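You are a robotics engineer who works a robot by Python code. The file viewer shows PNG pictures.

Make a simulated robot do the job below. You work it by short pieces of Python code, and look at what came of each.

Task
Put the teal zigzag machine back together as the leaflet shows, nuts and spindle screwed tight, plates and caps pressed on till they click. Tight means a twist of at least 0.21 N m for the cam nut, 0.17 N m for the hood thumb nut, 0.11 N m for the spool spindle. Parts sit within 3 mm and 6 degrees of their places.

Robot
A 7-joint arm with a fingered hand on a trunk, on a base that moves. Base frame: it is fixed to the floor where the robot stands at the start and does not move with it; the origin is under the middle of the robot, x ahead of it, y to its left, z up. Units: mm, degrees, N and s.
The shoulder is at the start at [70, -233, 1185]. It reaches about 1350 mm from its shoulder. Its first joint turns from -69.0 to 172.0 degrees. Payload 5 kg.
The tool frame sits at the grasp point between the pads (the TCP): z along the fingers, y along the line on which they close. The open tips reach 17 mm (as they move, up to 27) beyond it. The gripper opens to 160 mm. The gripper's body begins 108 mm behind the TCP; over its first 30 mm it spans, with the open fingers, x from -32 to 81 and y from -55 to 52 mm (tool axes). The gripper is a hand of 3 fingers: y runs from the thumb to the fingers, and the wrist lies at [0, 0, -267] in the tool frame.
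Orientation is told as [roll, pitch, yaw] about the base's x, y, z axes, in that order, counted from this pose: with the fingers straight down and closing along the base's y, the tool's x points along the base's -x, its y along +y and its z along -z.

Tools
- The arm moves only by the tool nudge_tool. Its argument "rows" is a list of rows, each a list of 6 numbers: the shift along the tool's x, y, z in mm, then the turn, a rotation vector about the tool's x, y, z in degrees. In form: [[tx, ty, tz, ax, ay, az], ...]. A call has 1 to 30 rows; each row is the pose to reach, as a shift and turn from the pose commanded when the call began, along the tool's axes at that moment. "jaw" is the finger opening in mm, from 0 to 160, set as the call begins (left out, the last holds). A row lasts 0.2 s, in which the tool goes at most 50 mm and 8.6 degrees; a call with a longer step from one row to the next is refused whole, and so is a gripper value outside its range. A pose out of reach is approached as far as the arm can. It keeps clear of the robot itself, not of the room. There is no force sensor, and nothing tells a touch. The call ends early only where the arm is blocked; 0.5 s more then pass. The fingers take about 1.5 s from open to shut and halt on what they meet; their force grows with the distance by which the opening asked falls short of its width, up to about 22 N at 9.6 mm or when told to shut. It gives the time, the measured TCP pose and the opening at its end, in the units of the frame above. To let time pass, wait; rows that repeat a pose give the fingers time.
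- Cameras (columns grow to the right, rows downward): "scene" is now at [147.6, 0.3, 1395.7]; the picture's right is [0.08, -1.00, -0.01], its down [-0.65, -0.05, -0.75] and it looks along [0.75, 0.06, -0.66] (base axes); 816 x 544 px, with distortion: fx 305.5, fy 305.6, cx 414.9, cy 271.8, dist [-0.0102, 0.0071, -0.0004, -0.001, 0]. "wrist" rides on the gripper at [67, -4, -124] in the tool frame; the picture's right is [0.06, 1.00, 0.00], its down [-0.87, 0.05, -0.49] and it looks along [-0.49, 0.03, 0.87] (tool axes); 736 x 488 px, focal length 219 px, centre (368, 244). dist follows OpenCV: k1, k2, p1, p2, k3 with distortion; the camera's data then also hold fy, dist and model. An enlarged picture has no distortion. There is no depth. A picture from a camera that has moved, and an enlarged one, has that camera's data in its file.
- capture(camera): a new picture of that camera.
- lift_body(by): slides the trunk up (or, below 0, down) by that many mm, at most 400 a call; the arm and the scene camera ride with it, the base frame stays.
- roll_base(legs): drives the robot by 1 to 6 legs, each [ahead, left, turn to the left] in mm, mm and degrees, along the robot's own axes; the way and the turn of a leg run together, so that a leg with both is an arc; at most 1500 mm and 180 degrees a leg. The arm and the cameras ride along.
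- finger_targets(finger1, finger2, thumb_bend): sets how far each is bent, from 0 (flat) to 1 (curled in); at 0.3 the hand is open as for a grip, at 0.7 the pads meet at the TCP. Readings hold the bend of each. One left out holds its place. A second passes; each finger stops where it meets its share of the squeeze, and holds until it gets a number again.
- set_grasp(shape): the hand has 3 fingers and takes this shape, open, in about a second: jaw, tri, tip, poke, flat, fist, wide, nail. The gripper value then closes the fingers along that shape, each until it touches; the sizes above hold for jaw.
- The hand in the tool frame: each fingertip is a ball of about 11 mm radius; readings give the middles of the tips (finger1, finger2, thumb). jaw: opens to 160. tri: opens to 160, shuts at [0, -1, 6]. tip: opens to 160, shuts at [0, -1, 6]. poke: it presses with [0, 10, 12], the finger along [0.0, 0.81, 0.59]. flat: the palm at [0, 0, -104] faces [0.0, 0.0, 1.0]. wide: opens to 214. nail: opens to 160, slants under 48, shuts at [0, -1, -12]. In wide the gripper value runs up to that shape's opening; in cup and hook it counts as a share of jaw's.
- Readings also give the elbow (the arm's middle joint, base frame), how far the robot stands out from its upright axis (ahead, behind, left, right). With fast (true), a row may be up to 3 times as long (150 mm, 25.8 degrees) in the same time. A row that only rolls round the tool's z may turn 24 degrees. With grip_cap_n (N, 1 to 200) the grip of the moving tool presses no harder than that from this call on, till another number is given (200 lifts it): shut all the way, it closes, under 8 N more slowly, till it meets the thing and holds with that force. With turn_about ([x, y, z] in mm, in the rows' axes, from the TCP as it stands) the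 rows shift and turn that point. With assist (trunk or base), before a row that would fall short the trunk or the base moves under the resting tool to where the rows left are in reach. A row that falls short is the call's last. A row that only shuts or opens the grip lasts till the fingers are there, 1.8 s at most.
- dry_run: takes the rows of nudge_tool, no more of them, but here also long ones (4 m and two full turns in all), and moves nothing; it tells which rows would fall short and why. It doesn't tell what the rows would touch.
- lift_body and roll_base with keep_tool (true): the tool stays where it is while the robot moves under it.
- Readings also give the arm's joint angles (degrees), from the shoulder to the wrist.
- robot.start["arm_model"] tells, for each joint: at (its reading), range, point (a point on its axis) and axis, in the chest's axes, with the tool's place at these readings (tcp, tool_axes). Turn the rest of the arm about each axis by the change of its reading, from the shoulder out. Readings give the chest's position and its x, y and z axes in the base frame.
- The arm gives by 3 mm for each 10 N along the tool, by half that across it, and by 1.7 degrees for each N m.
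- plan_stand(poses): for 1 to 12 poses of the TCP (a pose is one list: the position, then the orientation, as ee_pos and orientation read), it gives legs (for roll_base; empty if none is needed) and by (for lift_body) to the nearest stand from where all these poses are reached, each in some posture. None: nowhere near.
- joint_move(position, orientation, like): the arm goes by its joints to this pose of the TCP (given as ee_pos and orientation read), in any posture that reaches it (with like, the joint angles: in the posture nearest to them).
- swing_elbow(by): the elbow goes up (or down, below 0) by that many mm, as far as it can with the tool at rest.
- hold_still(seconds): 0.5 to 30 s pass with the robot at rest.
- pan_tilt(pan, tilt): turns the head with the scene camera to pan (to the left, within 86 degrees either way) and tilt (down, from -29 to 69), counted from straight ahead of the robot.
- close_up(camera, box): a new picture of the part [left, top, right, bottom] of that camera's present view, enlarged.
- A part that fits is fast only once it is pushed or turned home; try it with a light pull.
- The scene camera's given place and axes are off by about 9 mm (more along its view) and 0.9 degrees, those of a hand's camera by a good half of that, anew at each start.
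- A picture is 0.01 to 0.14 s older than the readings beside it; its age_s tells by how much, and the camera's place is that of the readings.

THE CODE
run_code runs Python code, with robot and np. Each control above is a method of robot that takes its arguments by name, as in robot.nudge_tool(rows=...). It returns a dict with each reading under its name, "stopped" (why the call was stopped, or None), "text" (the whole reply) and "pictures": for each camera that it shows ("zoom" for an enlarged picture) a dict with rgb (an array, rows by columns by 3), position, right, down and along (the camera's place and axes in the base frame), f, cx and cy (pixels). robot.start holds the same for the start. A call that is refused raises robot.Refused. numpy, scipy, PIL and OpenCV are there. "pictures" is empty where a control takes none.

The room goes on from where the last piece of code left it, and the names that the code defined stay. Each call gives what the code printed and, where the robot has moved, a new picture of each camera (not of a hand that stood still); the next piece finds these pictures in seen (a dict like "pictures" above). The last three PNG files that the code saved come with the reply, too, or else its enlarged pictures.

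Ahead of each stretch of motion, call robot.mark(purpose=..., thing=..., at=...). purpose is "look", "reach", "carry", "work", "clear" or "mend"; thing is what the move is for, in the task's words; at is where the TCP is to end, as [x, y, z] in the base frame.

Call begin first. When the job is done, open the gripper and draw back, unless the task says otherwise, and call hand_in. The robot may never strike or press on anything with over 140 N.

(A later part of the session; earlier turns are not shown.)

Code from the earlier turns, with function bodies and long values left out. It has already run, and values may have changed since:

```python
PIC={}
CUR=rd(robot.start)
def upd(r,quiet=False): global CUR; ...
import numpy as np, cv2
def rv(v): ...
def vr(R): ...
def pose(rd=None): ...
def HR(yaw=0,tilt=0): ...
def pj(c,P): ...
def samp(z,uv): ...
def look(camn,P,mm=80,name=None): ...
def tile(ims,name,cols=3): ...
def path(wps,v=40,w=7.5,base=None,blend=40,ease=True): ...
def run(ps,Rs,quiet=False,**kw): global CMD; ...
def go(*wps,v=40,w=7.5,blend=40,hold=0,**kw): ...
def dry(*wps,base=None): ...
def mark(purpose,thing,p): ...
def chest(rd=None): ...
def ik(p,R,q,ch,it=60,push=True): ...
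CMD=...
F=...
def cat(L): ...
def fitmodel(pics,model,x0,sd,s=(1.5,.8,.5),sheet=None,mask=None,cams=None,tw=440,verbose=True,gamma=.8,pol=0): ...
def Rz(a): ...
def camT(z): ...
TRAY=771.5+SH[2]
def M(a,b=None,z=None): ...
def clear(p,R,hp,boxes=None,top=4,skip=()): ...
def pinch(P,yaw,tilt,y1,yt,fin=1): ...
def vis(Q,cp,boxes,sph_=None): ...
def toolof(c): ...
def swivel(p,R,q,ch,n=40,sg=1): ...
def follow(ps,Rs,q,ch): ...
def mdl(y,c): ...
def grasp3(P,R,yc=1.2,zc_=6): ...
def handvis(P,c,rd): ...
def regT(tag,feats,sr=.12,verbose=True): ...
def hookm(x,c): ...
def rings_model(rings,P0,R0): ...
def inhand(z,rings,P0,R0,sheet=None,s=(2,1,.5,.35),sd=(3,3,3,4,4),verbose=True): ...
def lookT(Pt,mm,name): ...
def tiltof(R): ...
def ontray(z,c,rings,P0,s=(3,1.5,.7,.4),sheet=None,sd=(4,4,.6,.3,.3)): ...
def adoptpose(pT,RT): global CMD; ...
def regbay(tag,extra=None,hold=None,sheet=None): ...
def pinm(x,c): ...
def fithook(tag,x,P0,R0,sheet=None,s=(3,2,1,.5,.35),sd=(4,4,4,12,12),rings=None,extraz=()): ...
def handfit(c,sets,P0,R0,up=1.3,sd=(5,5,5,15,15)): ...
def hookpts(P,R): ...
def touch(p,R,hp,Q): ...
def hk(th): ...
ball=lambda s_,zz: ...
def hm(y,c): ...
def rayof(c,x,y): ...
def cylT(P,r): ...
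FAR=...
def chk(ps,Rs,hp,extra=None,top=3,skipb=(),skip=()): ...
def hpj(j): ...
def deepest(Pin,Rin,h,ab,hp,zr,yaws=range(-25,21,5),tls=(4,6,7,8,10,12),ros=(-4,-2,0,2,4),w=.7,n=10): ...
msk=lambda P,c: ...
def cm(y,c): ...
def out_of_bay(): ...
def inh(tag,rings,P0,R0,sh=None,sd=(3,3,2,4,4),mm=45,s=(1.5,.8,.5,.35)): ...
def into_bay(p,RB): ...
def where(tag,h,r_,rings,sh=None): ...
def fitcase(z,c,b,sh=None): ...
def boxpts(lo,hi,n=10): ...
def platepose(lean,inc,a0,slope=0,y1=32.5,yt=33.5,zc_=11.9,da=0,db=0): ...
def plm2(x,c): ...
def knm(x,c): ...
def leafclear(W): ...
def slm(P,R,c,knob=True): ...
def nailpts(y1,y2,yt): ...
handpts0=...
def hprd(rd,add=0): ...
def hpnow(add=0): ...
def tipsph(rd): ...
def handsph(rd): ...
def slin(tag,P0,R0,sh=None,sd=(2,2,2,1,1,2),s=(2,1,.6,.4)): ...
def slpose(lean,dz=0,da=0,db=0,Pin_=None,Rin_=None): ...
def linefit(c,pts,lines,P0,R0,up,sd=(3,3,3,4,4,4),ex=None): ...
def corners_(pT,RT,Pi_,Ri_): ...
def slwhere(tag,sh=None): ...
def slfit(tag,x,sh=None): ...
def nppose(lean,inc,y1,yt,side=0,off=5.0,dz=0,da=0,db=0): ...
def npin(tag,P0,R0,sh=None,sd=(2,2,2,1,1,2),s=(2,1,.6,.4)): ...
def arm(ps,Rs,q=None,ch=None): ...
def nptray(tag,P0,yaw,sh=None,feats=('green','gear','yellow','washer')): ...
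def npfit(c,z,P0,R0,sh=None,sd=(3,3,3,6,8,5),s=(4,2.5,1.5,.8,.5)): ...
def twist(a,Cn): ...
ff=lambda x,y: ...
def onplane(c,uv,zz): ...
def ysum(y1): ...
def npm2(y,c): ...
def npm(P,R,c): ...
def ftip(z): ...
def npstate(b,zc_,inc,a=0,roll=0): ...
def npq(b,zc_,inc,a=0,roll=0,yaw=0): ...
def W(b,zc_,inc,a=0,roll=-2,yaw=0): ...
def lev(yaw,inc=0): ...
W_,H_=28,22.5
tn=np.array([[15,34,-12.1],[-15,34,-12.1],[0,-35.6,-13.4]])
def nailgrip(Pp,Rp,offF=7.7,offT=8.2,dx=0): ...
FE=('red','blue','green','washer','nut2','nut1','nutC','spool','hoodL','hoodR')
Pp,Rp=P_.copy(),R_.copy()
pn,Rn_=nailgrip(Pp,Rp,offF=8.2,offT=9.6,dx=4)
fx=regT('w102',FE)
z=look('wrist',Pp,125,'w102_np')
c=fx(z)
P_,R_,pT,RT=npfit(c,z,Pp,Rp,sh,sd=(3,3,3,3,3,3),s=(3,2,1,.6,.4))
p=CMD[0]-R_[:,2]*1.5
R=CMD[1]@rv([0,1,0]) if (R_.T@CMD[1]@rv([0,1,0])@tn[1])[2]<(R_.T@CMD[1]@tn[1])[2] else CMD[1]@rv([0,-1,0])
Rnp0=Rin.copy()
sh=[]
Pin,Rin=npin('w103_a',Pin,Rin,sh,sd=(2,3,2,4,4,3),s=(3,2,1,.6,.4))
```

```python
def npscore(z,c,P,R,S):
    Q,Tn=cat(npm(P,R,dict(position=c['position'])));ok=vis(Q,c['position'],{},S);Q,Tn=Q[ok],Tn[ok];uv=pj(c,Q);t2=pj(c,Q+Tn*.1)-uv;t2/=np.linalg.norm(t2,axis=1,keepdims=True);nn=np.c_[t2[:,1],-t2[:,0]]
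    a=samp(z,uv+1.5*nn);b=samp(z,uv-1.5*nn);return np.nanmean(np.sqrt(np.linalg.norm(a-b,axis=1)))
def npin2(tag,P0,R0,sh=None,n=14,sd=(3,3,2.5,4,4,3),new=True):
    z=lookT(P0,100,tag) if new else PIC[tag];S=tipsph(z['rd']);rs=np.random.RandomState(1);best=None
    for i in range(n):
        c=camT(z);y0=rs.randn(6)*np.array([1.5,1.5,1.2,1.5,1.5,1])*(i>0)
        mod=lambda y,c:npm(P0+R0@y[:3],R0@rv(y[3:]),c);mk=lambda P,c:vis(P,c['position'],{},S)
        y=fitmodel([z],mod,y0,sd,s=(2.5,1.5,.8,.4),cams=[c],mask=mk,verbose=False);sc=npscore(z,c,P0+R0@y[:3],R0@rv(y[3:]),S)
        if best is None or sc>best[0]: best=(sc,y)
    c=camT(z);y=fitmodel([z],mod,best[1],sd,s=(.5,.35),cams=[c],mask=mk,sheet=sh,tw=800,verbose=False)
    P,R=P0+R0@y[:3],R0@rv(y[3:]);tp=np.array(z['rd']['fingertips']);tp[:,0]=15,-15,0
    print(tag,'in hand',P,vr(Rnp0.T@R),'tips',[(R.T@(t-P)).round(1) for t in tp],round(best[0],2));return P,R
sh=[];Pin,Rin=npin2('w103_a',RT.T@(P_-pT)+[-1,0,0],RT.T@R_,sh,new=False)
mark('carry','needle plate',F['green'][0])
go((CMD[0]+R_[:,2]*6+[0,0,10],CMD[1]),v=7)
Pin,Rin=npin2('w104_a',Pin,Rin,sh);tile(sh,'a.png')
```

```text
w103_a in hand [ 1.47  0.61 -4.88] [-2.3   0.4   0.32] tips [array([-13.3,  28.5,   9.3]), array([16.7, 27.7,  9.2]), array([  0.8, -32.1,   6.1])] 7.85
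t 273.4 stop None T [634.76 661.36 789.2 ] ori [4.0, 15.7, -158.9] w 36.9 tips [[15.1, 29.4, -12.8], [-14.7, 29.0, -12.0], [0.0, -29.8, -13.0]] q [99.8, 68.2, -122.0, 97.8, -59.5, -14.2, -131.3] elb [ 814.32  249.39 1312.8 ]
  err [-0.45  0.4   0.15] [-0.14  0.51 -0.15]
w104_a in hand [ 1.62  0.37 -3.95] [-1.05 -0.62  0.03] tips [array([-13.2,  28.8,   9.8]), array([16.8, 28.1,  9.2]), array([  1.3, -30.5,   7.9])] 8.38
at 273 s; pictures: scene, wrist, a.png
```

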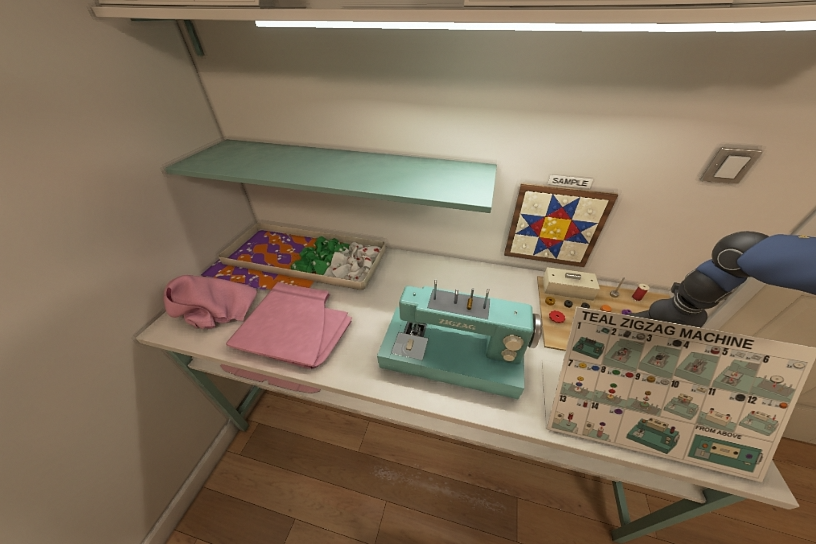

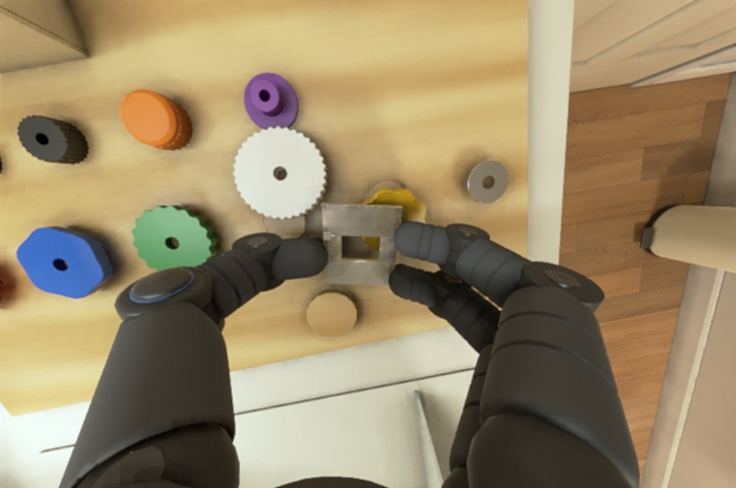

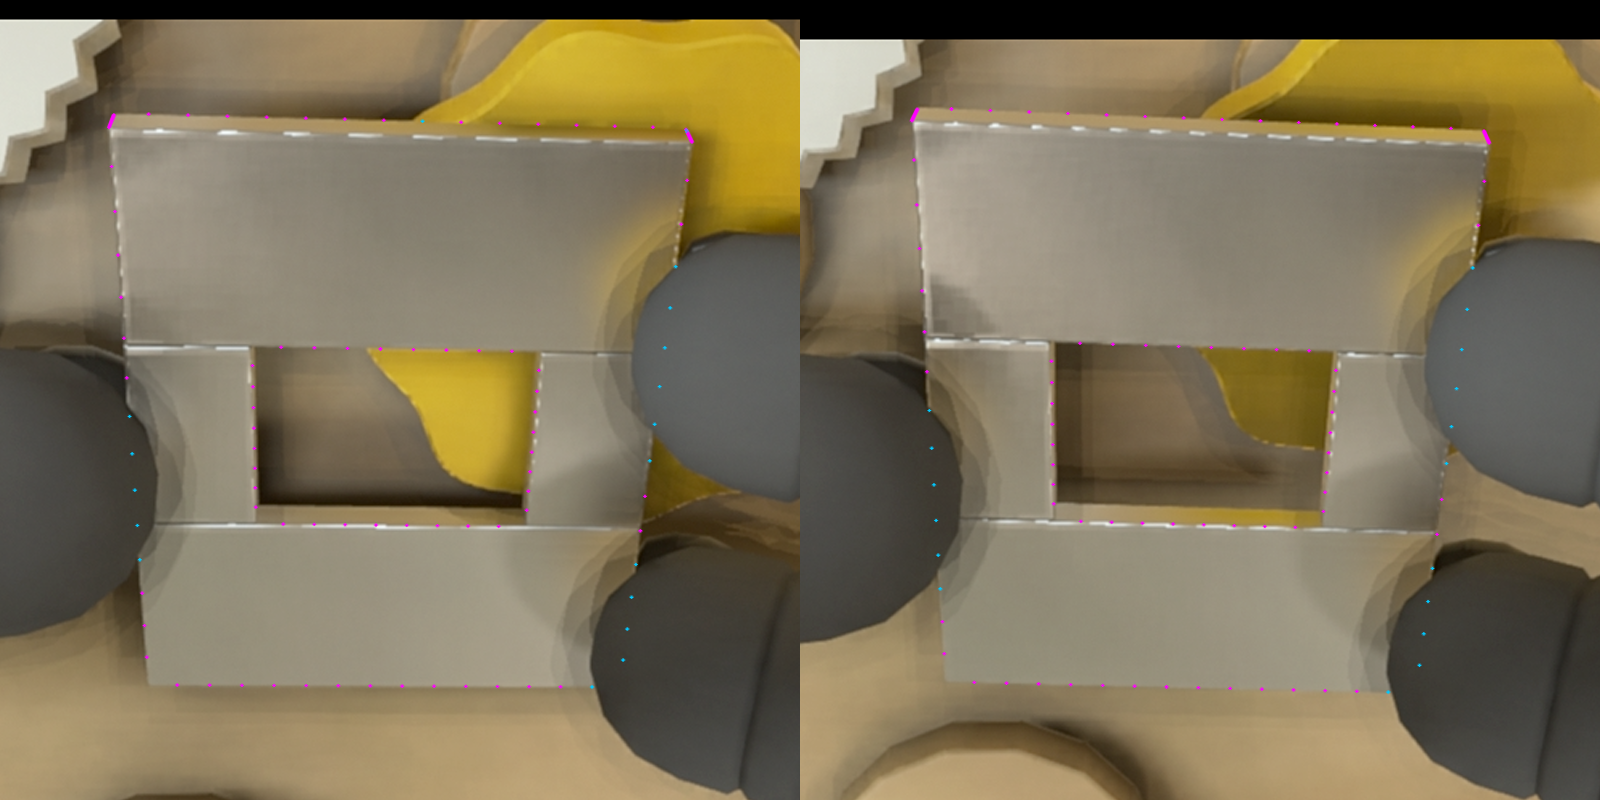

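```python
fx=regT('w104',FE);ims=[];OUT={}
for nm in('blue','green'):
    z=look('wrist',F[nm][0],90,'w104_'+nm+'o');c=fx(z);P=F[nm][0]
    n=600;res=.12;X,Y=np.meshgrid((np.arange(n)-(n-1)/2)*res,-(np.arange(n)-(n-1)/2)*res);Q=np.stack([P[0]+X,P[1]+Y,np.full_like(X,P[2])],-1)
    uv=pj(c,Q.reshape(-1,3)).reshape(n,n,2).astype(np.float32);im=cv2.remap(z['rgb'],uv[...,0],uv[...,1],cv2.INTER_CUBIC).copy()
    for r_ in(20,22,24,26): cv2.circle(im,(300,300),int(r_/res),(255,255,0),1)
    ims.append(im)
tile(ims,'a.png')
```

```text
regT [ 1.03  1.04  0.73  0.18 -0.05  0.01] [('blue', 1.2), ('green', 0.8), ('washer', 0.1), ('nut2', 1.0)]
at 273 s; pictures: a.png
```

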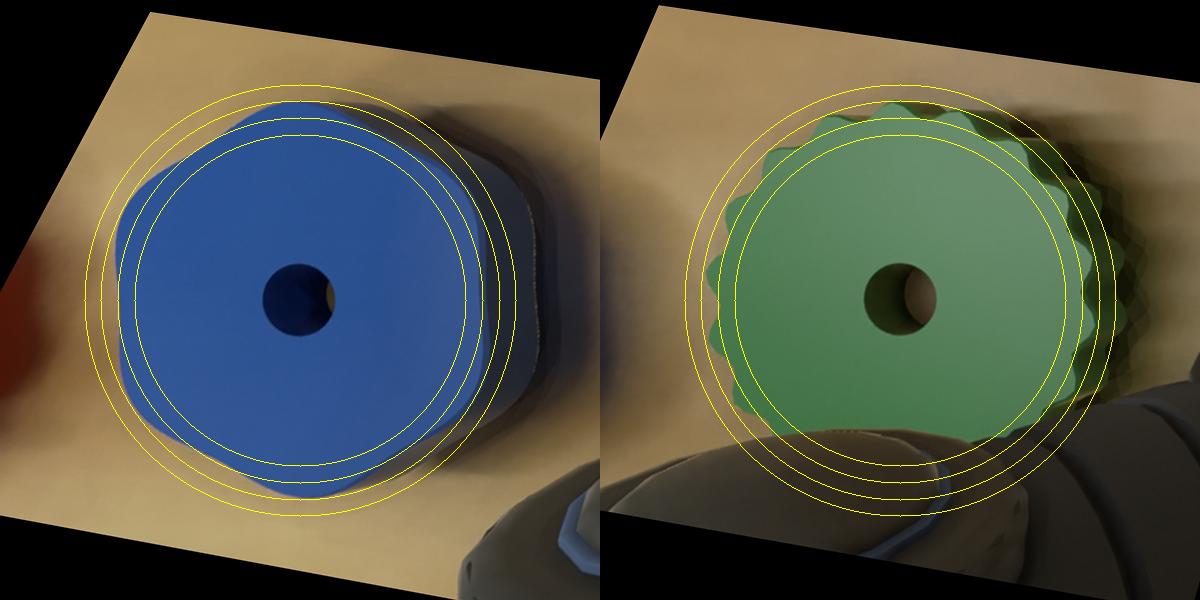

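```python
z=PIC['w104_a'];pT,RT=toolof(fx(z));adoptpose(pT,RT)
Rw=Rz(-88);Rt=Rw@Rin.T;Y=F['blue'][0];pt=Y+[0,0,3-.8]-Rt@Pin
print(pt,tiltof(Rt@np.diag([1,-1,-1])))
wps=[(CMD[0]+[-8,-3,22],CMD[1]),(np.array([540,668,816.]),Rz(-5)@Rt),(pt+[8,0,22],Rt),(pt+[0,0,8],Rt)]
ps,Rs=path(wps,24,4,blend=15);o=arm(ps,Rs);print([(round(leafclear(x[3])),round(x[2])) for x in o],o[-1][0].round())
mark('carry','needle plate',pt);run(ps,Rs)
FE=('red','green','washer','nut2','nut1','nutC','spool','hoodL','hoodR')
fx=regT('w105',FE+('blue',));sh=[];Pin,Rin=npin2('w105_a',Pin,Rin,sh,n=6);pT,RT=toolof(fx('w105_a'));print(pT+RT@Pin,vr(RT@Rin));tile(sh,'a.png')
```

```text
[448.99 676.55 779.23] [-2.14  0.42]
[(93, 24), (107, 22), (120, 20), (133, 18), (145, 17), (157, 15), (162, 14), (163, 15), (164, 15), (163, 15), (160, 16), (157, 16)] [  97.   49. -120.   89.  -68.    4. -132.]
t 276.2 stop None T [448.14 675.19 787.8 ] ori [2.3, -0.6, -147.1] w 36.8 tips [[15.1, 29.4, -12.8], [-14.7, 29.0, -12.0], [0.0, -29.8, -13.0]] q [97.3, 49.4, -119.8, 89.9, -67.9, 3.4, -131.4] elb [ 687.23  381.93 1324.2 ]
  err [-0.85 -1.36  0.57] [-0.12 -0.18 -0.13]
regT [ 1.32  0.67 -0.34  0.01 -0.06  0.06] [('nut2', 0.5), ('nut1', 0.8), ('nutC', 0.4)]
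w105_a in hand [ 1.66  0.33 -3.88] [-0.79 -0.77 -0.11] tips [array([-13.2,  28.9,   9.8]), array([16.8, 28.3,  9.1]), array([  1.4, -30.4,   8.1])] 8.06
[449.26 677.64 791.05] [  0.12  -0.6  -88.29]
at 276 s; pictures: scene, wrist, a.png
```

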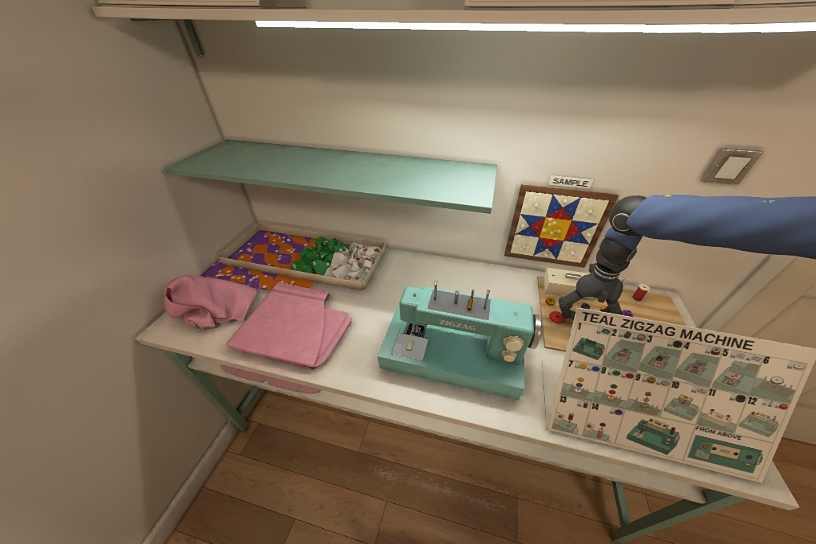

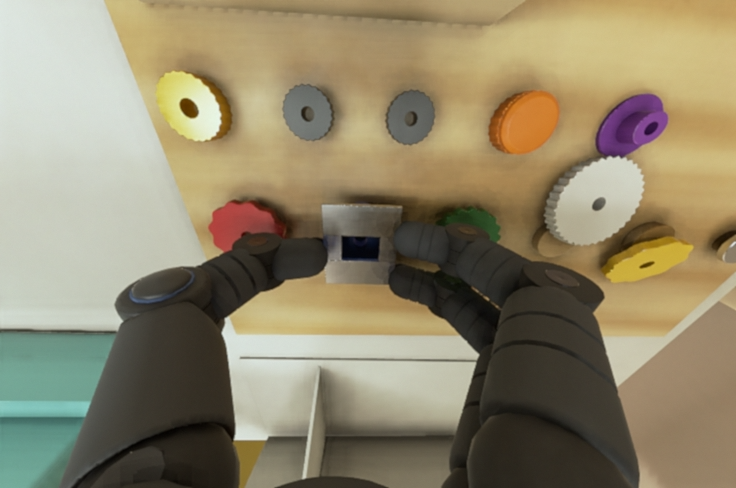

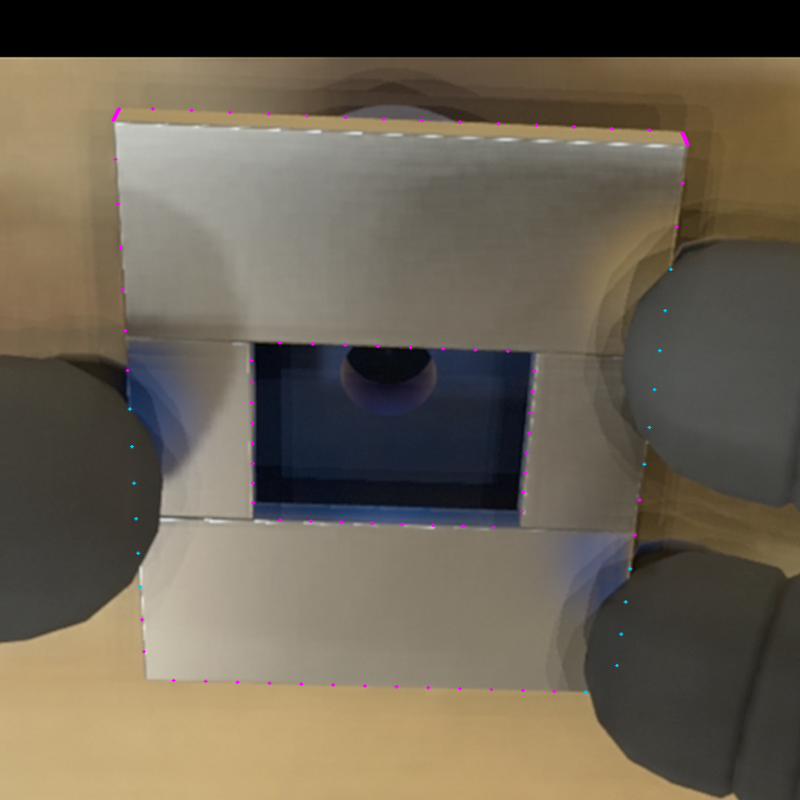

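```python
adoptpose(pT,RT);pt=Y+[0,0,3-1.0]-Rt@Pin
go((pt,Rt),v=5)
mark('clear','needle plate',pt+[0,0,32])
run([CMD[0]-[0,0,.4]]*2,[CMD[1]]*2,jaw=47)
go((CMD[0]+[0,0,33],CMD[1]),v=16,grip_cap_n=200)
fx=regT('w106',FE);z=look('wrist',Y,120,'w106_np');c=fx(z)
def npfit2(c,z,P0,R0,sh=None,n=12,sd=(5,5,2,2,2,4)):
    rs=np.random.RandomState(0);best=None;S=handsph(z['rd']);Sw=np.c_[M(S[:,:3]),S[:,3]]
    for i in range(n):
        cc=dict(c);y0=rs.randn(6)*np.array([3,3,.3,.2,.2,1.5])*(i>0)
        y=fitmodel([z],lambda y,c:npm(P0+y[:3],R0@rv(y[3:]),c),y0,sd,s=(3,1.5,.8,.4),cams=[cc],mask=lambda P,c:vis(P,c['position'],{},Sw),verbose=False)
        sc=npscore(z,c,P0+y[:3],R0@rv(y[3:]),Sw)
        if best is None or sc>best[0]: best=(sc,y)
    y=best[1];return npfit(dict(c),z,P0+y[:3],R0@rv(y[3:]),sh,sd=sd,s=(.5,.35))
sh=[];P3,R3,pT,RT=npfit2(c,z,Y+[0,0,3],Rw,sh);tile(sh,'a.png')
```

```text
t 276.8 stop None T [448.36 676.7  778.6 ] ori [1.9, -0.3, -146.6] w 37.0 tips [[15.1, 29.4, -12.8], [-14.7, 29.0, -12.0], [0.0, -29.8, -13.0]] q [96.7, 49.5, -119.8, 89.8, -67.0, 2.8, -132.0] elb [ 690.66  379.12 1322.6 ]
  err [-0.67  0.18 -0.5 ] [0.17 0.23 0.37]
t 278.0 stop None T [448.62 675.6  777.9 ] ori [1.9, -0.3, -146.7] w 47.5 tips [[15.0, 33.7, -12.2], [-14.5, 33.8, -11.1], [0.6, -36.6, -13.4]] q [96.6, 49.6, -119.8, 89.9, -66.8, 2.7, -131.9] elb [ 691.39  378.78 1319.7 ]
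  err [-0.41 -0.92 -0.8 ] [0.17 0.23 0.27]
t 279.2 stop None T [445.65 676.49 811.9 ] ori [1.9, -0.2, -146.7] w 47.5 tips [[15.0, 33.7, -12.2], [-14.5, 33.8, -11.1], [0.6, -36.6, -13.4]] q [98.9, 50.2, -118.9, 91.2, -69.4, 3.5, -131.5] elb [ 693.96  375.32 1335.1 ]
  err [-3.39 -0.03  0.2 ] [0.27 0.24 0.27]
regT [ 0.99  1.09  0.43  0.05 -0.2   0.15] [('red', 15.4), ('washer', 0.4), ('nut2', 0.6), ('nut1', 0.9), ('nutC', 0.4)]
fit [ 0.    0.    0.02 -0.09  0.    0.  ] inl ['109/115']
plate [448.01 677.82 783.62] [ -0.24  -0.27 -87.21] tips [array([-12.8,  33.1,  41.5]), array([17.2, 32.7, 40.2]), array([  1. , -37.5,  39.9])] tipz [np.float64(56.4), np.float64(55.3), np.float64(54.9)]
at 279 s; pictures: scene, wrist, a.png
```

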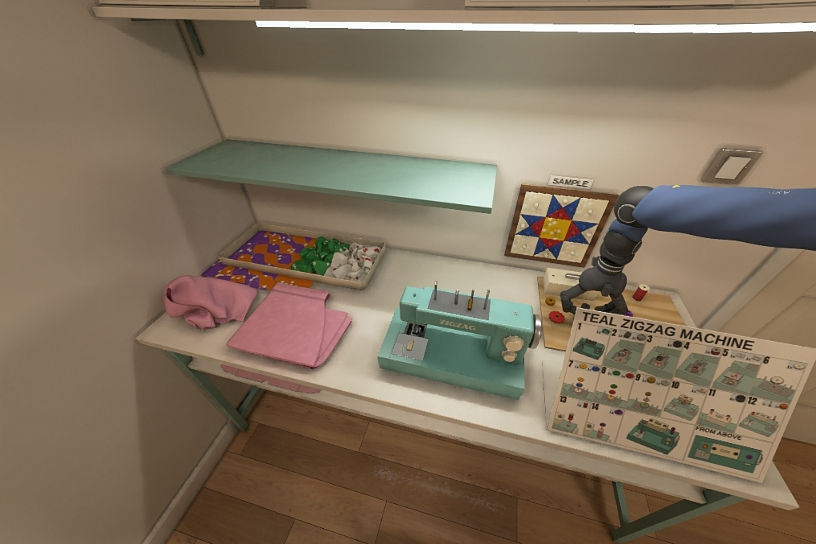

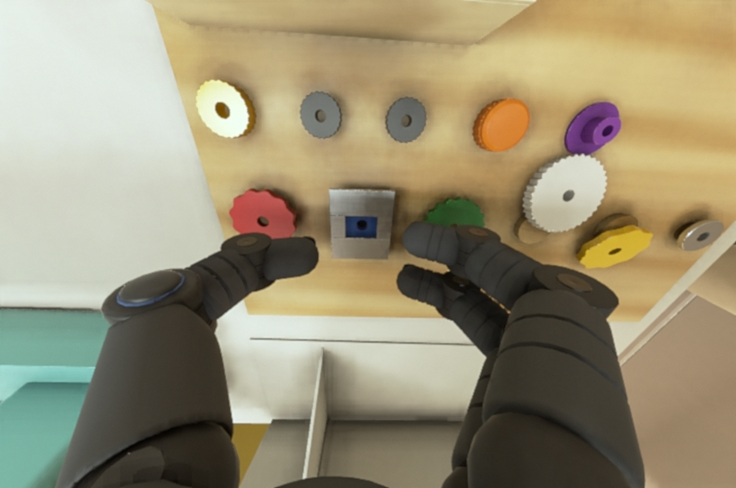

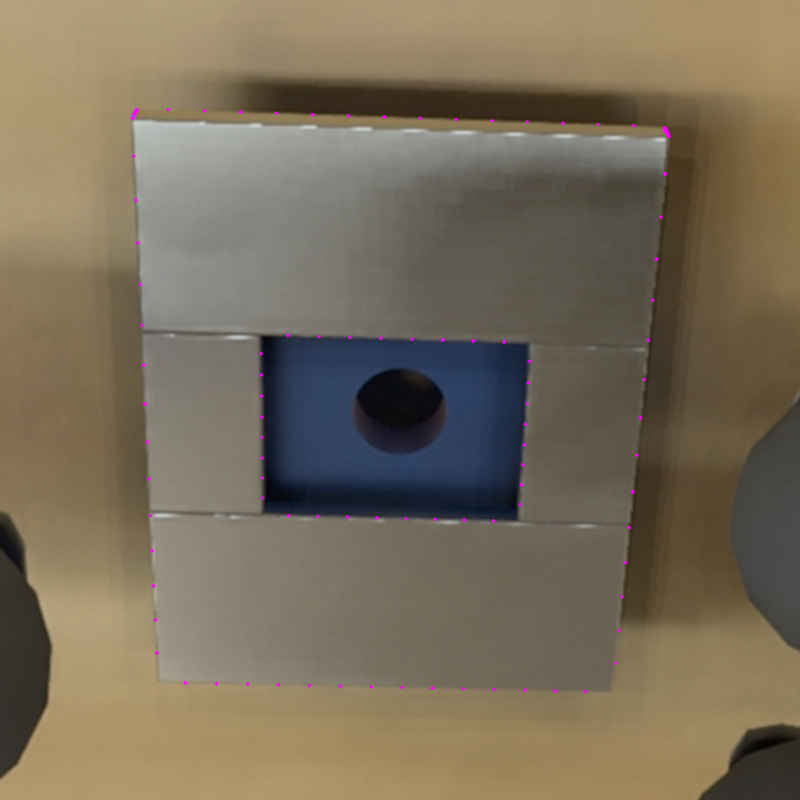

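```python
FE=('green','washer','nut2','nut1','nutC','spool','hoodL','hoodR')
adoptpose(pT,RT);Pp=np.array([448.0,677.8,783.7]);Yp=-87.2
for Y1,YT in((22.5,51),(18,55.5),(26,47.5)):
  for lean in(38,42,46):
    pg,Rg=pinch(Pp+[0,0,-.5],Yp+180,lean,Y1,YT);Pin=Rg.T@(Pp-pg);Rm_in=Rg.T@Rz(Yp+180);S_,L_=handpts0(Y1,56,YT)
    o=[]
    for st in[(5,14.8,0,-2),(14,14,2,0),(23,13.5,0,0),(23,13.3,5,0),(23,13,9,0)]:
        s=npq(*st,0);o.append((round(s['hand'],1),round(s['foot'],1)))
    print(Y1,lean,o,'tray',clear(pg,Rg,(S_,L_),{'tray':FAR['tray'],'green':cylT(F['green'][0],24),'nut2':cylT(F['nut2'][0],12)},top=3))
```

```text
22.5 38 [(np.float64(7.4), np.float64(2.0)), (np.float64(3.2), np.float64(2.0)), (np.float64(-7.2), np.float64(3.3)), (np.float64(0.6), np.float64(1.8)), (np.float64(6.8), np.float64(0.7))] tray [(2.6, 'thtip', 'tray'), (3.6, 'f1tip', 'tray'), (6.3, 'thd', 'tray')]
22.5 42 [(np.float64(12.9), np.float64(2.0)), (np.float64(8.8), np.float64(2.0)), (np.float64(-1.0), np.float64(3.3)), (np.float64(6.6), np.float64(1.8)), (np.float64(11.6), np.float64(0.7))] tray [(2.6, 'thtip', 'tray'), (3.6, 'f1tip', 'tray'), (6.0, 'thd', 'tray')]
22.5 46 [(np.float64(16.7), np.float64(2.0)), (np.float64(13.9), np.float64(2.0)), (np.float64(5.0), np.float64(3.3)), (np.float64(11.6), np.float64(1.8)), (np.float64(14.3), np.float64(0.7))] tray [(2.6, 'thtip', 'tray'), (3.6, 'f1tip', 'tray'), (5.8, 'thd', 'tray')]
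18 38 [(np.float64(6.7), np.float64(2.0)), (np.float64(2.4), np.float64(2.0)), (np.float64(-8.0), np.float64(3.3)), (np.float64(-0.2), np.float64(1.8)), (np.float64(6.0), np.float64(0.7))] tray [(2.6, 'thtip', 'tray'), (3.6, 'f1tip', 'tray'), (6.3, 'thd', 'tray')]
18 42 [(np.float64(12.1), np.float64(2.0)), (np.float64(8.0), np.float64(2.0)), (np.float64(-1.8), np.float64(3.3)), (np.float64(5.9), np.float64(1.8)), (np.float64(10.2), np.float64(0.7))] tray [(2.6, 'thtip', 'tray'), (3.6, 'f1tip', 'tray'), (6.1, 'thd', 'tray')]
18 46 [(np.float64(15.2), np.float64(2.0)), (np.float64(12.5), np.float64(2.0)), (np.float64(4.2), np.float64(3.3)), (np.float64(10.1), np.float64(1.8)), (np.float64(14.2), np.float64(0.7))] tray [(2.6, 'thtip', 'tray'), (3.6, 'f1tip', 'tray'), (5.9, 'thd', 'tray')]
26 38 [(np.float64(8.0), np.float64(2.0)), (np.float64(3.9), np.float64(2.0)), (np.float64(-6.5), np.float64(3.3)), (np.float64(1.2), np.float64(1.8)), (np.float64(5.7), np.float64(0.7))] tray [(2.6, 'thtip', 'tray'), (3.6, 'f1tip', 'tray'), (6.2, 'thd', 'tray')]
26 42 [(np.float64(13.1), np.float64(2.0)), (np.float64(8.3), np.float64(2.0)), (np.float64(-0.4), np.float64(3.3)), (np.float64(5.8), np.float64(1.8)), (np.float64(8.7), np.float64(0.7))] tray [(2.6, 'thtip', 'tray'), (3.6, 'f1tip', 'tray'), (6.0, 'thd', 'tray')]
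26 46 [(np.float64(16.2), np.float64(2.0)), (np.float64(11.4), np.float64(2.0)), (np.float64(4.9), np.float64(3.3)), (np.float64(8.8), np.float64(1.8)), (np.float64(11.6), np.float64(0.7))] tray [(2.6, 'thtip', 'tray'), (3.6, 'f1tip', 'tray'), (5.7, 'thd', 'tray')]
at 279 s; pictures: none, as the robot has not moved
```

```python
Y1,YT,LE=23,50.5,45
pg,Rg=pinch(Pp+[0,0,-.5],Yp+180,LE,Y1,YT)
ex={'gear':cylT(np.array([594,713,787.]),28),'plate':cylT(Pp,33),'red':cylT(F['red'][0],24),'green':cylT(F['green'][0],24),'spool':cylT(F['spool'][0],14),'nut1':cylT(F['nut1'][0],12),'nut2':cylT(F['nut2'][0],12),'hood':([375,330,-60],[560,400,10],0)}
wps=[(np.array([452,672,830.]),HR(138,22)),(pg+[0,0,22],Rg)]
ps,Rs=path(wps,30,7.5);hp=handpts0(28.5,56,56);cc=chk(ps,Rs,hp,extra=ex,top=4);print(cc)
o=arm(ps+[pg],Rs+[Rg]);print([(round(leafclear(x[3])),round(x[2])) for x in o],o[-1][0].round());r=dry(*wps,(pg,Rg))
```

```text
[(11.1, 'thtip', 'plate', 16), (13.3, 'thtip', 'red', 1), (15.9, 'f2tip', 'green', 1)]
[(175, 14), (181, 13), (186, 11), (189, 10), (190, 9), (189, 8), (186, 7), (178, 8), (167, 9), (155, 11), (141, 13), (126, 16), (110, 19), (94, 23), (81, 26), (76, 28), (62, 29)] [ 72.  64. -91.  78. -55.  38. -53.]
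every row is in reach
fingertips at the last pose, as now bent (base frame): [[779.0, -62.0, 798.0], [772.0, -41.0, 818.0], [838.0, -21.0, 797.0]]
at 279 s; pictures: scene, wrist
```

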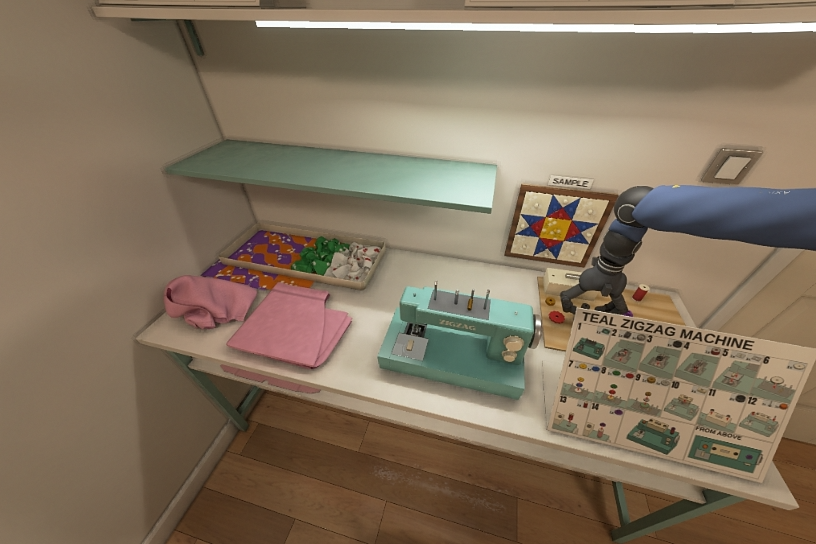

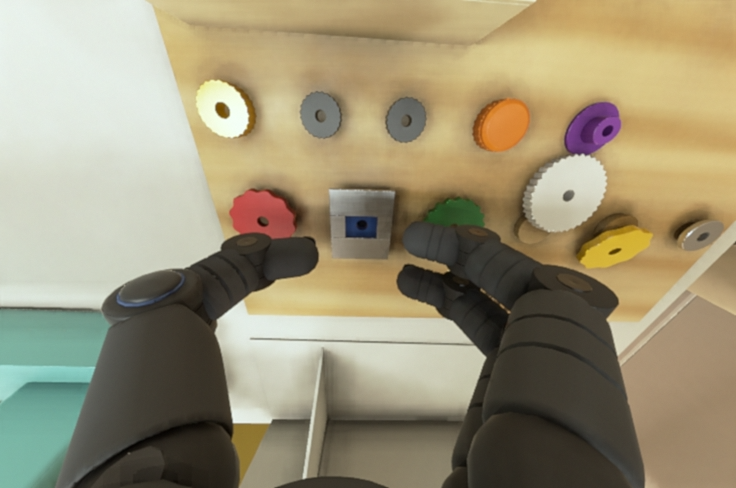

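```python
mark('reach','needle plate',pg)
r=robot.finger_targets(finger1=.612,finger2=.475,thumb_bend=.485);upd(r)
run(ps,Rs)
q=np.array(CUR['joint angles']);o=arm([pose()[0],pg],[pose()[1],Rg]);print('leaf',[round(leafclear(x[3])) for x in o],CUR['bend'])
fx=regT('w107',FE);z=look('wrist',Pp,120,'w107_np');c=fx(z)
sh=[];P3,R3,pT,RT=npfit2(c,z,Pp,Rz(Yp),sh,n=5,sd=(3,3,2,1,1,2));tile(sh,'a.png');print(pT-CMD[0],vr(RT@CMD[1].T))
```

```text
t 280.4 stop None T [445.77 676.3  811.7 ] ori [1.9, -0.3, -146.7] w 44.6 tips [[15.1, 17.1, -2.8], [-15.4, 40.5, -1.8], [-0.3, -40.0, -5.1]] q [98.8, 50.2, -118.9, 91.2, -69.4, 3.6, -131.5] elb [ 693.28  372.69 1336.3 ]
t 284.0 stop None T [445.34 665.88 817.3 ] ori [13.5, -43.5, 107.7] w 70.5 tips [[14.8, 29.2, 7.2], [-15.0, 56.1, 6.2], [0.0, -54.0, 5.3]] q [78.1, 64.7, -95.9, 81.1, -53.7, 38.9, -49.1] elb [ 793.79  274.23 1227.2 ]
  err [ 0.08 -0.42  1.12] [-0.7   0.07 -0.01]
leaf [81, 66] [0.61, 0.47, 0.49]
regT [ 2.61 -0.25 -1.    0.03 -0.    0.04] [('green', 0.3), ('nut2', 0.4)]
fit [-0.04 -0.   -0.02 -0.    0.02  0.  ] inl ['97/115']
plate [448.31 677.84 784.01] [  0.49   0.35 -88.22] tips [array([43. , -0.5, 22.1]), array([ 63.3, -23.6,  48.2]), array([-41.5,  -0.8,  18.9])] tipz [np.float64(37.1), np.float64(63.0), np.float64(34.8)]
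[ 0.59  0.06 -0.01] [-0.64  0.16  0.07]
at 284 s; pictures: scene, wrist, a.png
```

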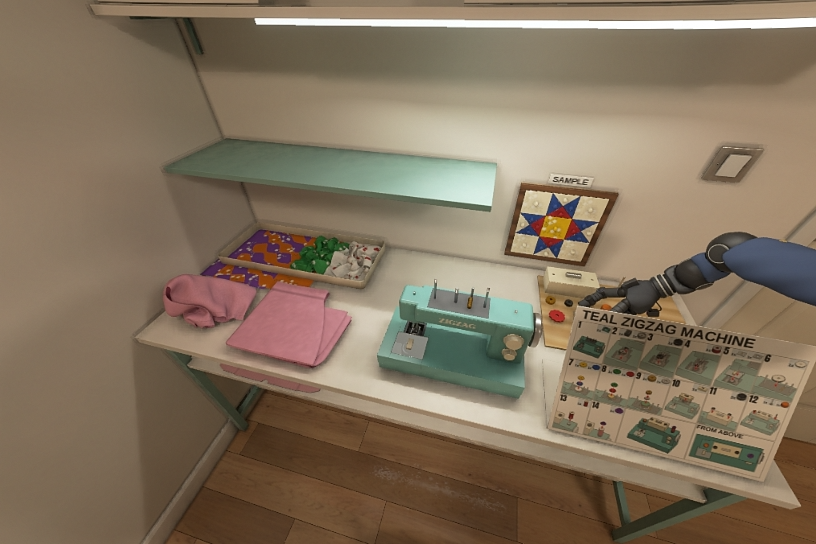

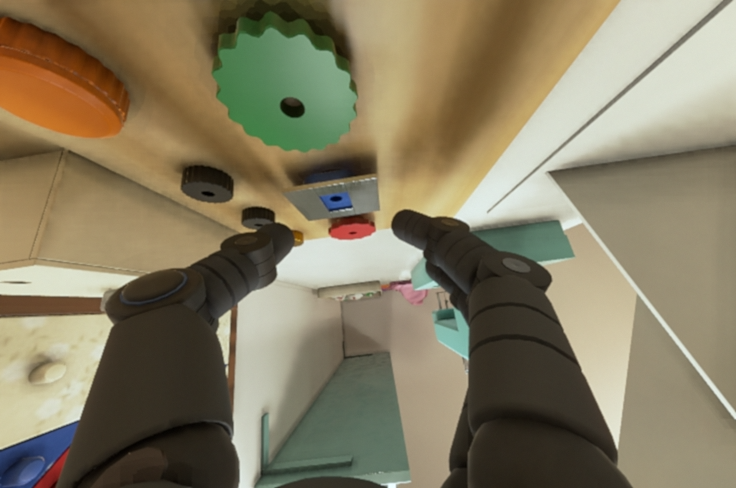

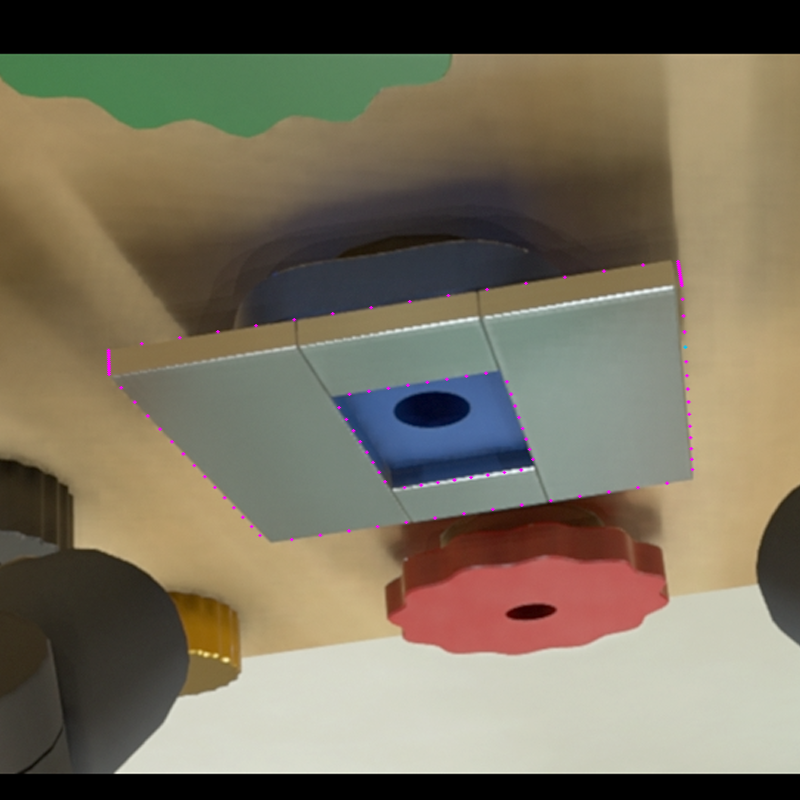

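```python
adoptpose(pT,RT);Pp=np.array([448.2,677.8,784.0]);Yp=-87.8
pg,Rg=pinch(Pp+[0,1.2,-.8],Yp+180,LE,Y1,YT)
go((pg+[0,0,6],Rg),(pg,Rg),v=8,blend=3,grip_cap_n=7)
print('leaf',leafclear(ik(*pose(),np.array(CUR['joint angles']),chest(),it=3,push=False)[3]))
fx=regT('w108',FE);z=look('wrist',Pp,120,'w108_np');c=fx(z)
sh=[];P3,R3,pT,RT=npfit2(c,z,Pp,Rz(Yp),sh,n=5,sd=(3,3,2,1,1,2));tile(sh,'a.png');print(pT-CMD[0],vr(RT@CMD[1].T))
print('at closing',[(R3.T@(pT+RT@np.array(t)-P3)).round(1) for t in([15,23,6],[0,-50.5,5])])
```

```text
t 285.5 stop None T [443.55 666.4  795.4 ] ori [12.1, -43.9, 107.8] w 70.5 tips [[14.8, 29.2, 7.2], [-15.0, 56.1, 6.2], [-0.3, -56.1, 5.5]] q [75.8, 64.7, -95.4, 81.0, -50.9, 37.5, -48.8] elb [ 792.56  271.46 1216.6 ]
  err [-1.79 -1.13  1.22] [ 0.38  0.22 -0.28]
leaf 63.472804681075345
regT [ 2.02 -0.47 -0.73  0.05  0.02  0.04] [('green', 0.3), ('nut2', 0.5)]
fit [-0.19  0.06 -0.07 -0.03 -0.    0.13] inl ['107/116']
plate [447.83 678.01 783.83] [  0.07  -0.   -87.28] tips [array([42. , -1.8, -0.7]), array([ 62.1, -25.5,  24.8]), array([-44.6,   0.9,  -2.2])] tipz [np.float64(14.5), np.float64(40.0), np.float64(13.1)]
[-0.01  0.12 -0.1 ] [ 0.33  0.05 -0.27]
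at closing [array([35.9, -0. , -0.8]), array([-39.1,   0.5,  -1. ])]
at 285 s; pictures: scene, wrist, a.png
```

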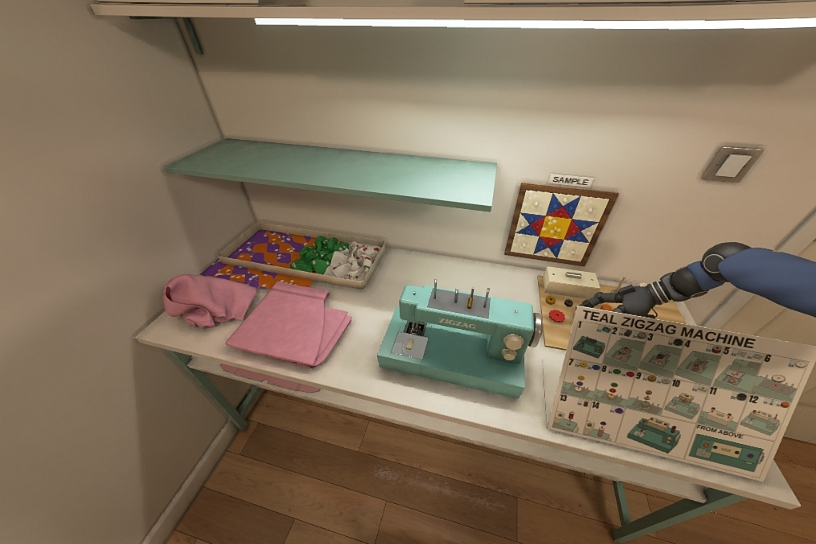

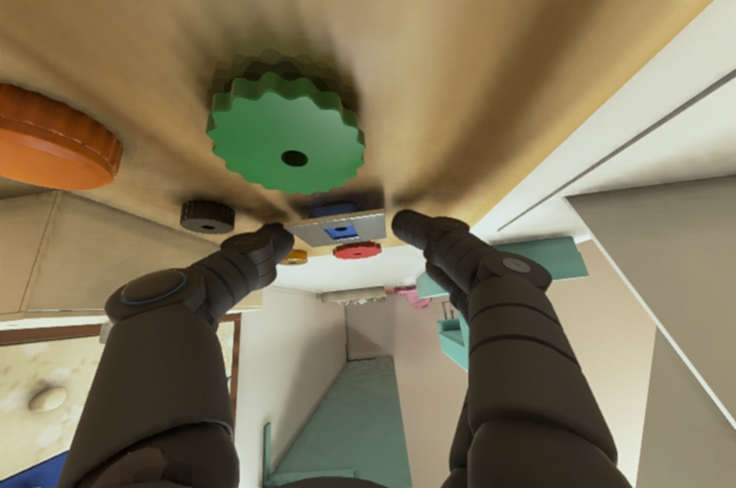

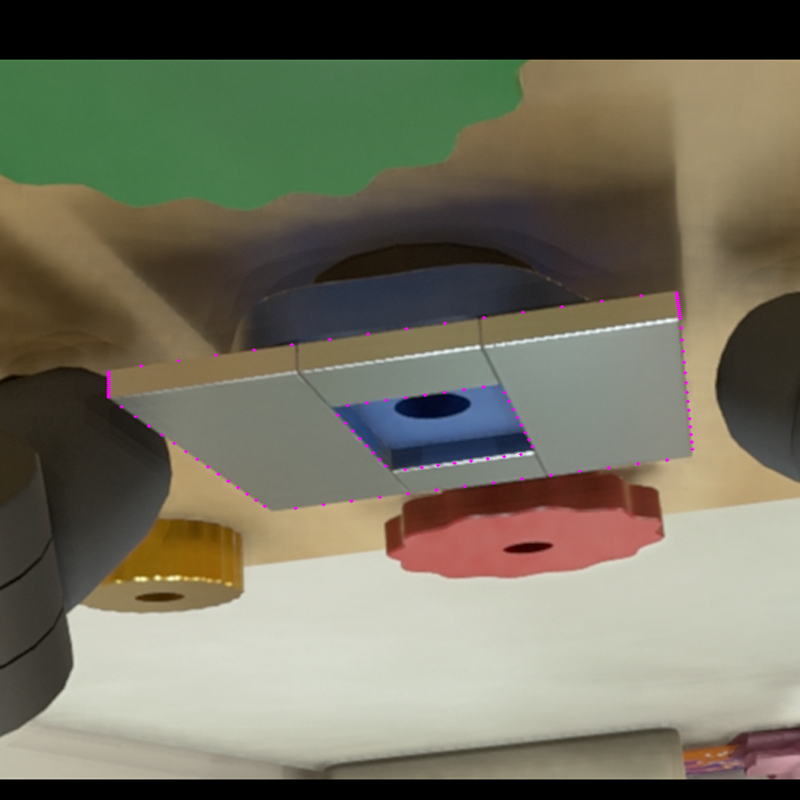

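```python
r=robot.finger_targets(finger1=.68,thumb_bend=.517);upd(r);print(CUR['bend'])
Rnp0=RT.T@R3;Pin,Rin=RT.T@(P3-pT),RT.T@R3
sh=[];Pin,Rin=npin2('w109_a',Pin,Rin,sh,n=8,sd=(3,2,2,2,2,2));tile(sh,'a.png')
```

```text
t 286.8 stop None T [443.55 666.4  795.1 ] ori [12.2, -43.9, 107.7] w 62.4 tips [[15.1, 23.0, 8.1], [-15.0, 56.1, 6.2], [-0.1, -53.2, 4.4]] q [75.8, 64.7, -95.4, 81.0, -50.9, 37.6, -48.7] elb [ 792.56  271.46 1216.6 ]
[0.63, 0.47, 0.5]
w109_a in hand [  7.03 -13.74   4.51] [0.01 0.1  0.14] tips [array([37.6, -2.2, -2.4]), array([ 63.7, -26.3,  24.8]), array([-40.1,   0.8,  -1.1])] 8.69
at 287 s; pictures: scene, wrist, a.png
```

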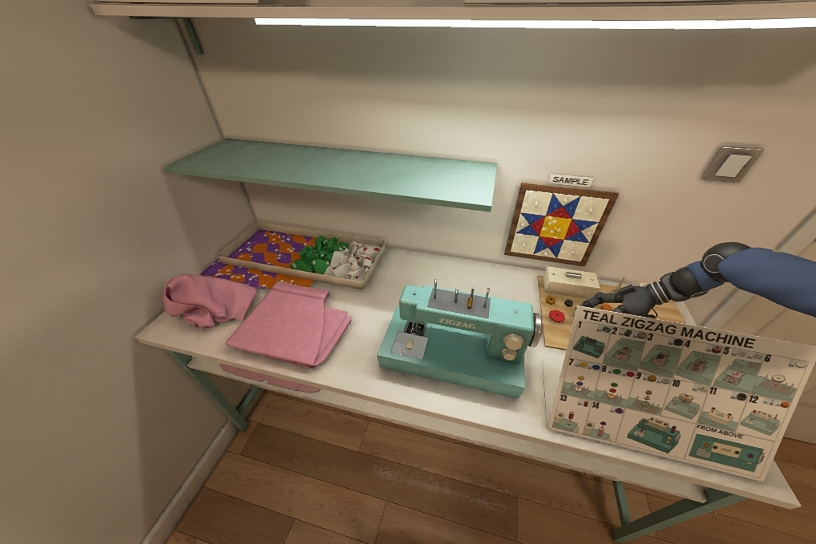

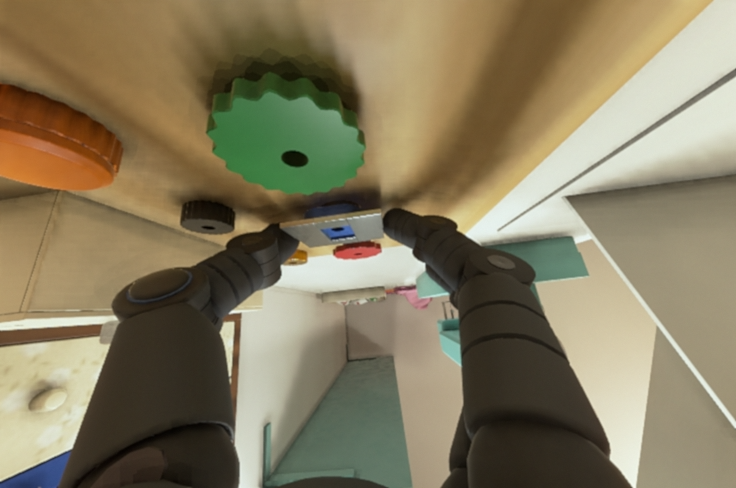

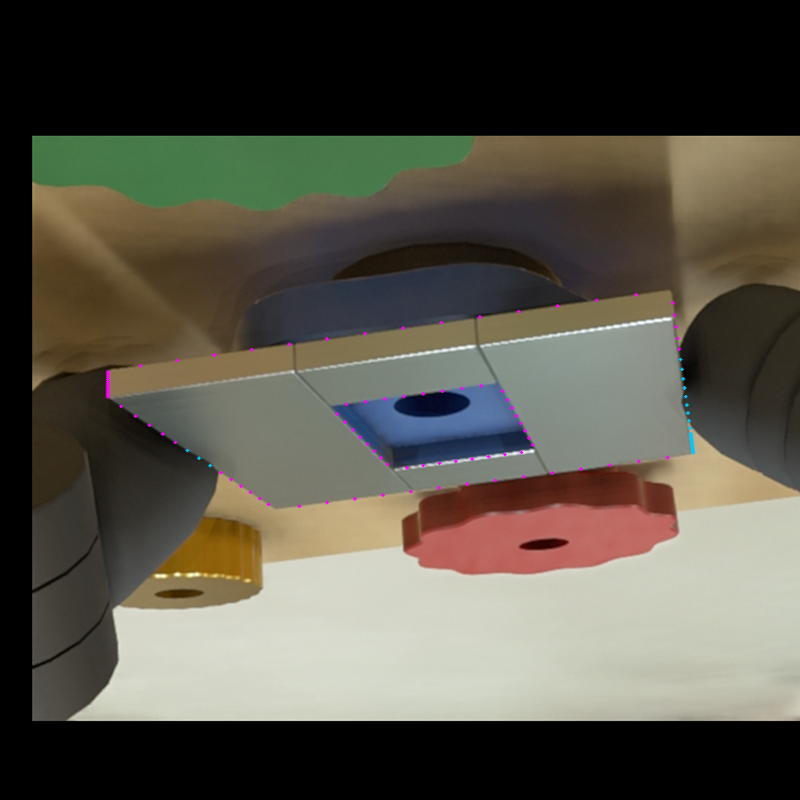

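```python
r=robot.hold_still(seconds=.6);upd(r);print(CUR['bend'])
sh=[];Pin,Rin=npin2('w110_a',Pin,Rin,sh,n=5,sd=(3,2,2,2,2,2));tile(sh,'a.png')
```

```text
t 287.5 stop None T [443.58 666.26 795.2 ] ori [12.2, -43.9, 107.7] w 59.5 tips [[14.9, 25.3, 8.4], [-15.0, 56.1, 6.2], [0.1, -48.1, 5.5]] q [75.9, 64.7, -95.4, 81.0, -50.9, 37.6, -48.7] elb [ 792.56  271.46 1216.6 ]
[0.62, 0.47, 0.52]
w110_a in hand [  7.02 -10.52   4.62] [-0.03  1.31 -0.74] tips [array([36.8, -1.7, -1.9]), array([ 60.4, -24.8,  25.6]), array([-38.2,  -0.8,  -2.4])] 7.96
at 287 s; pictures: scene, wrist, a.png
```

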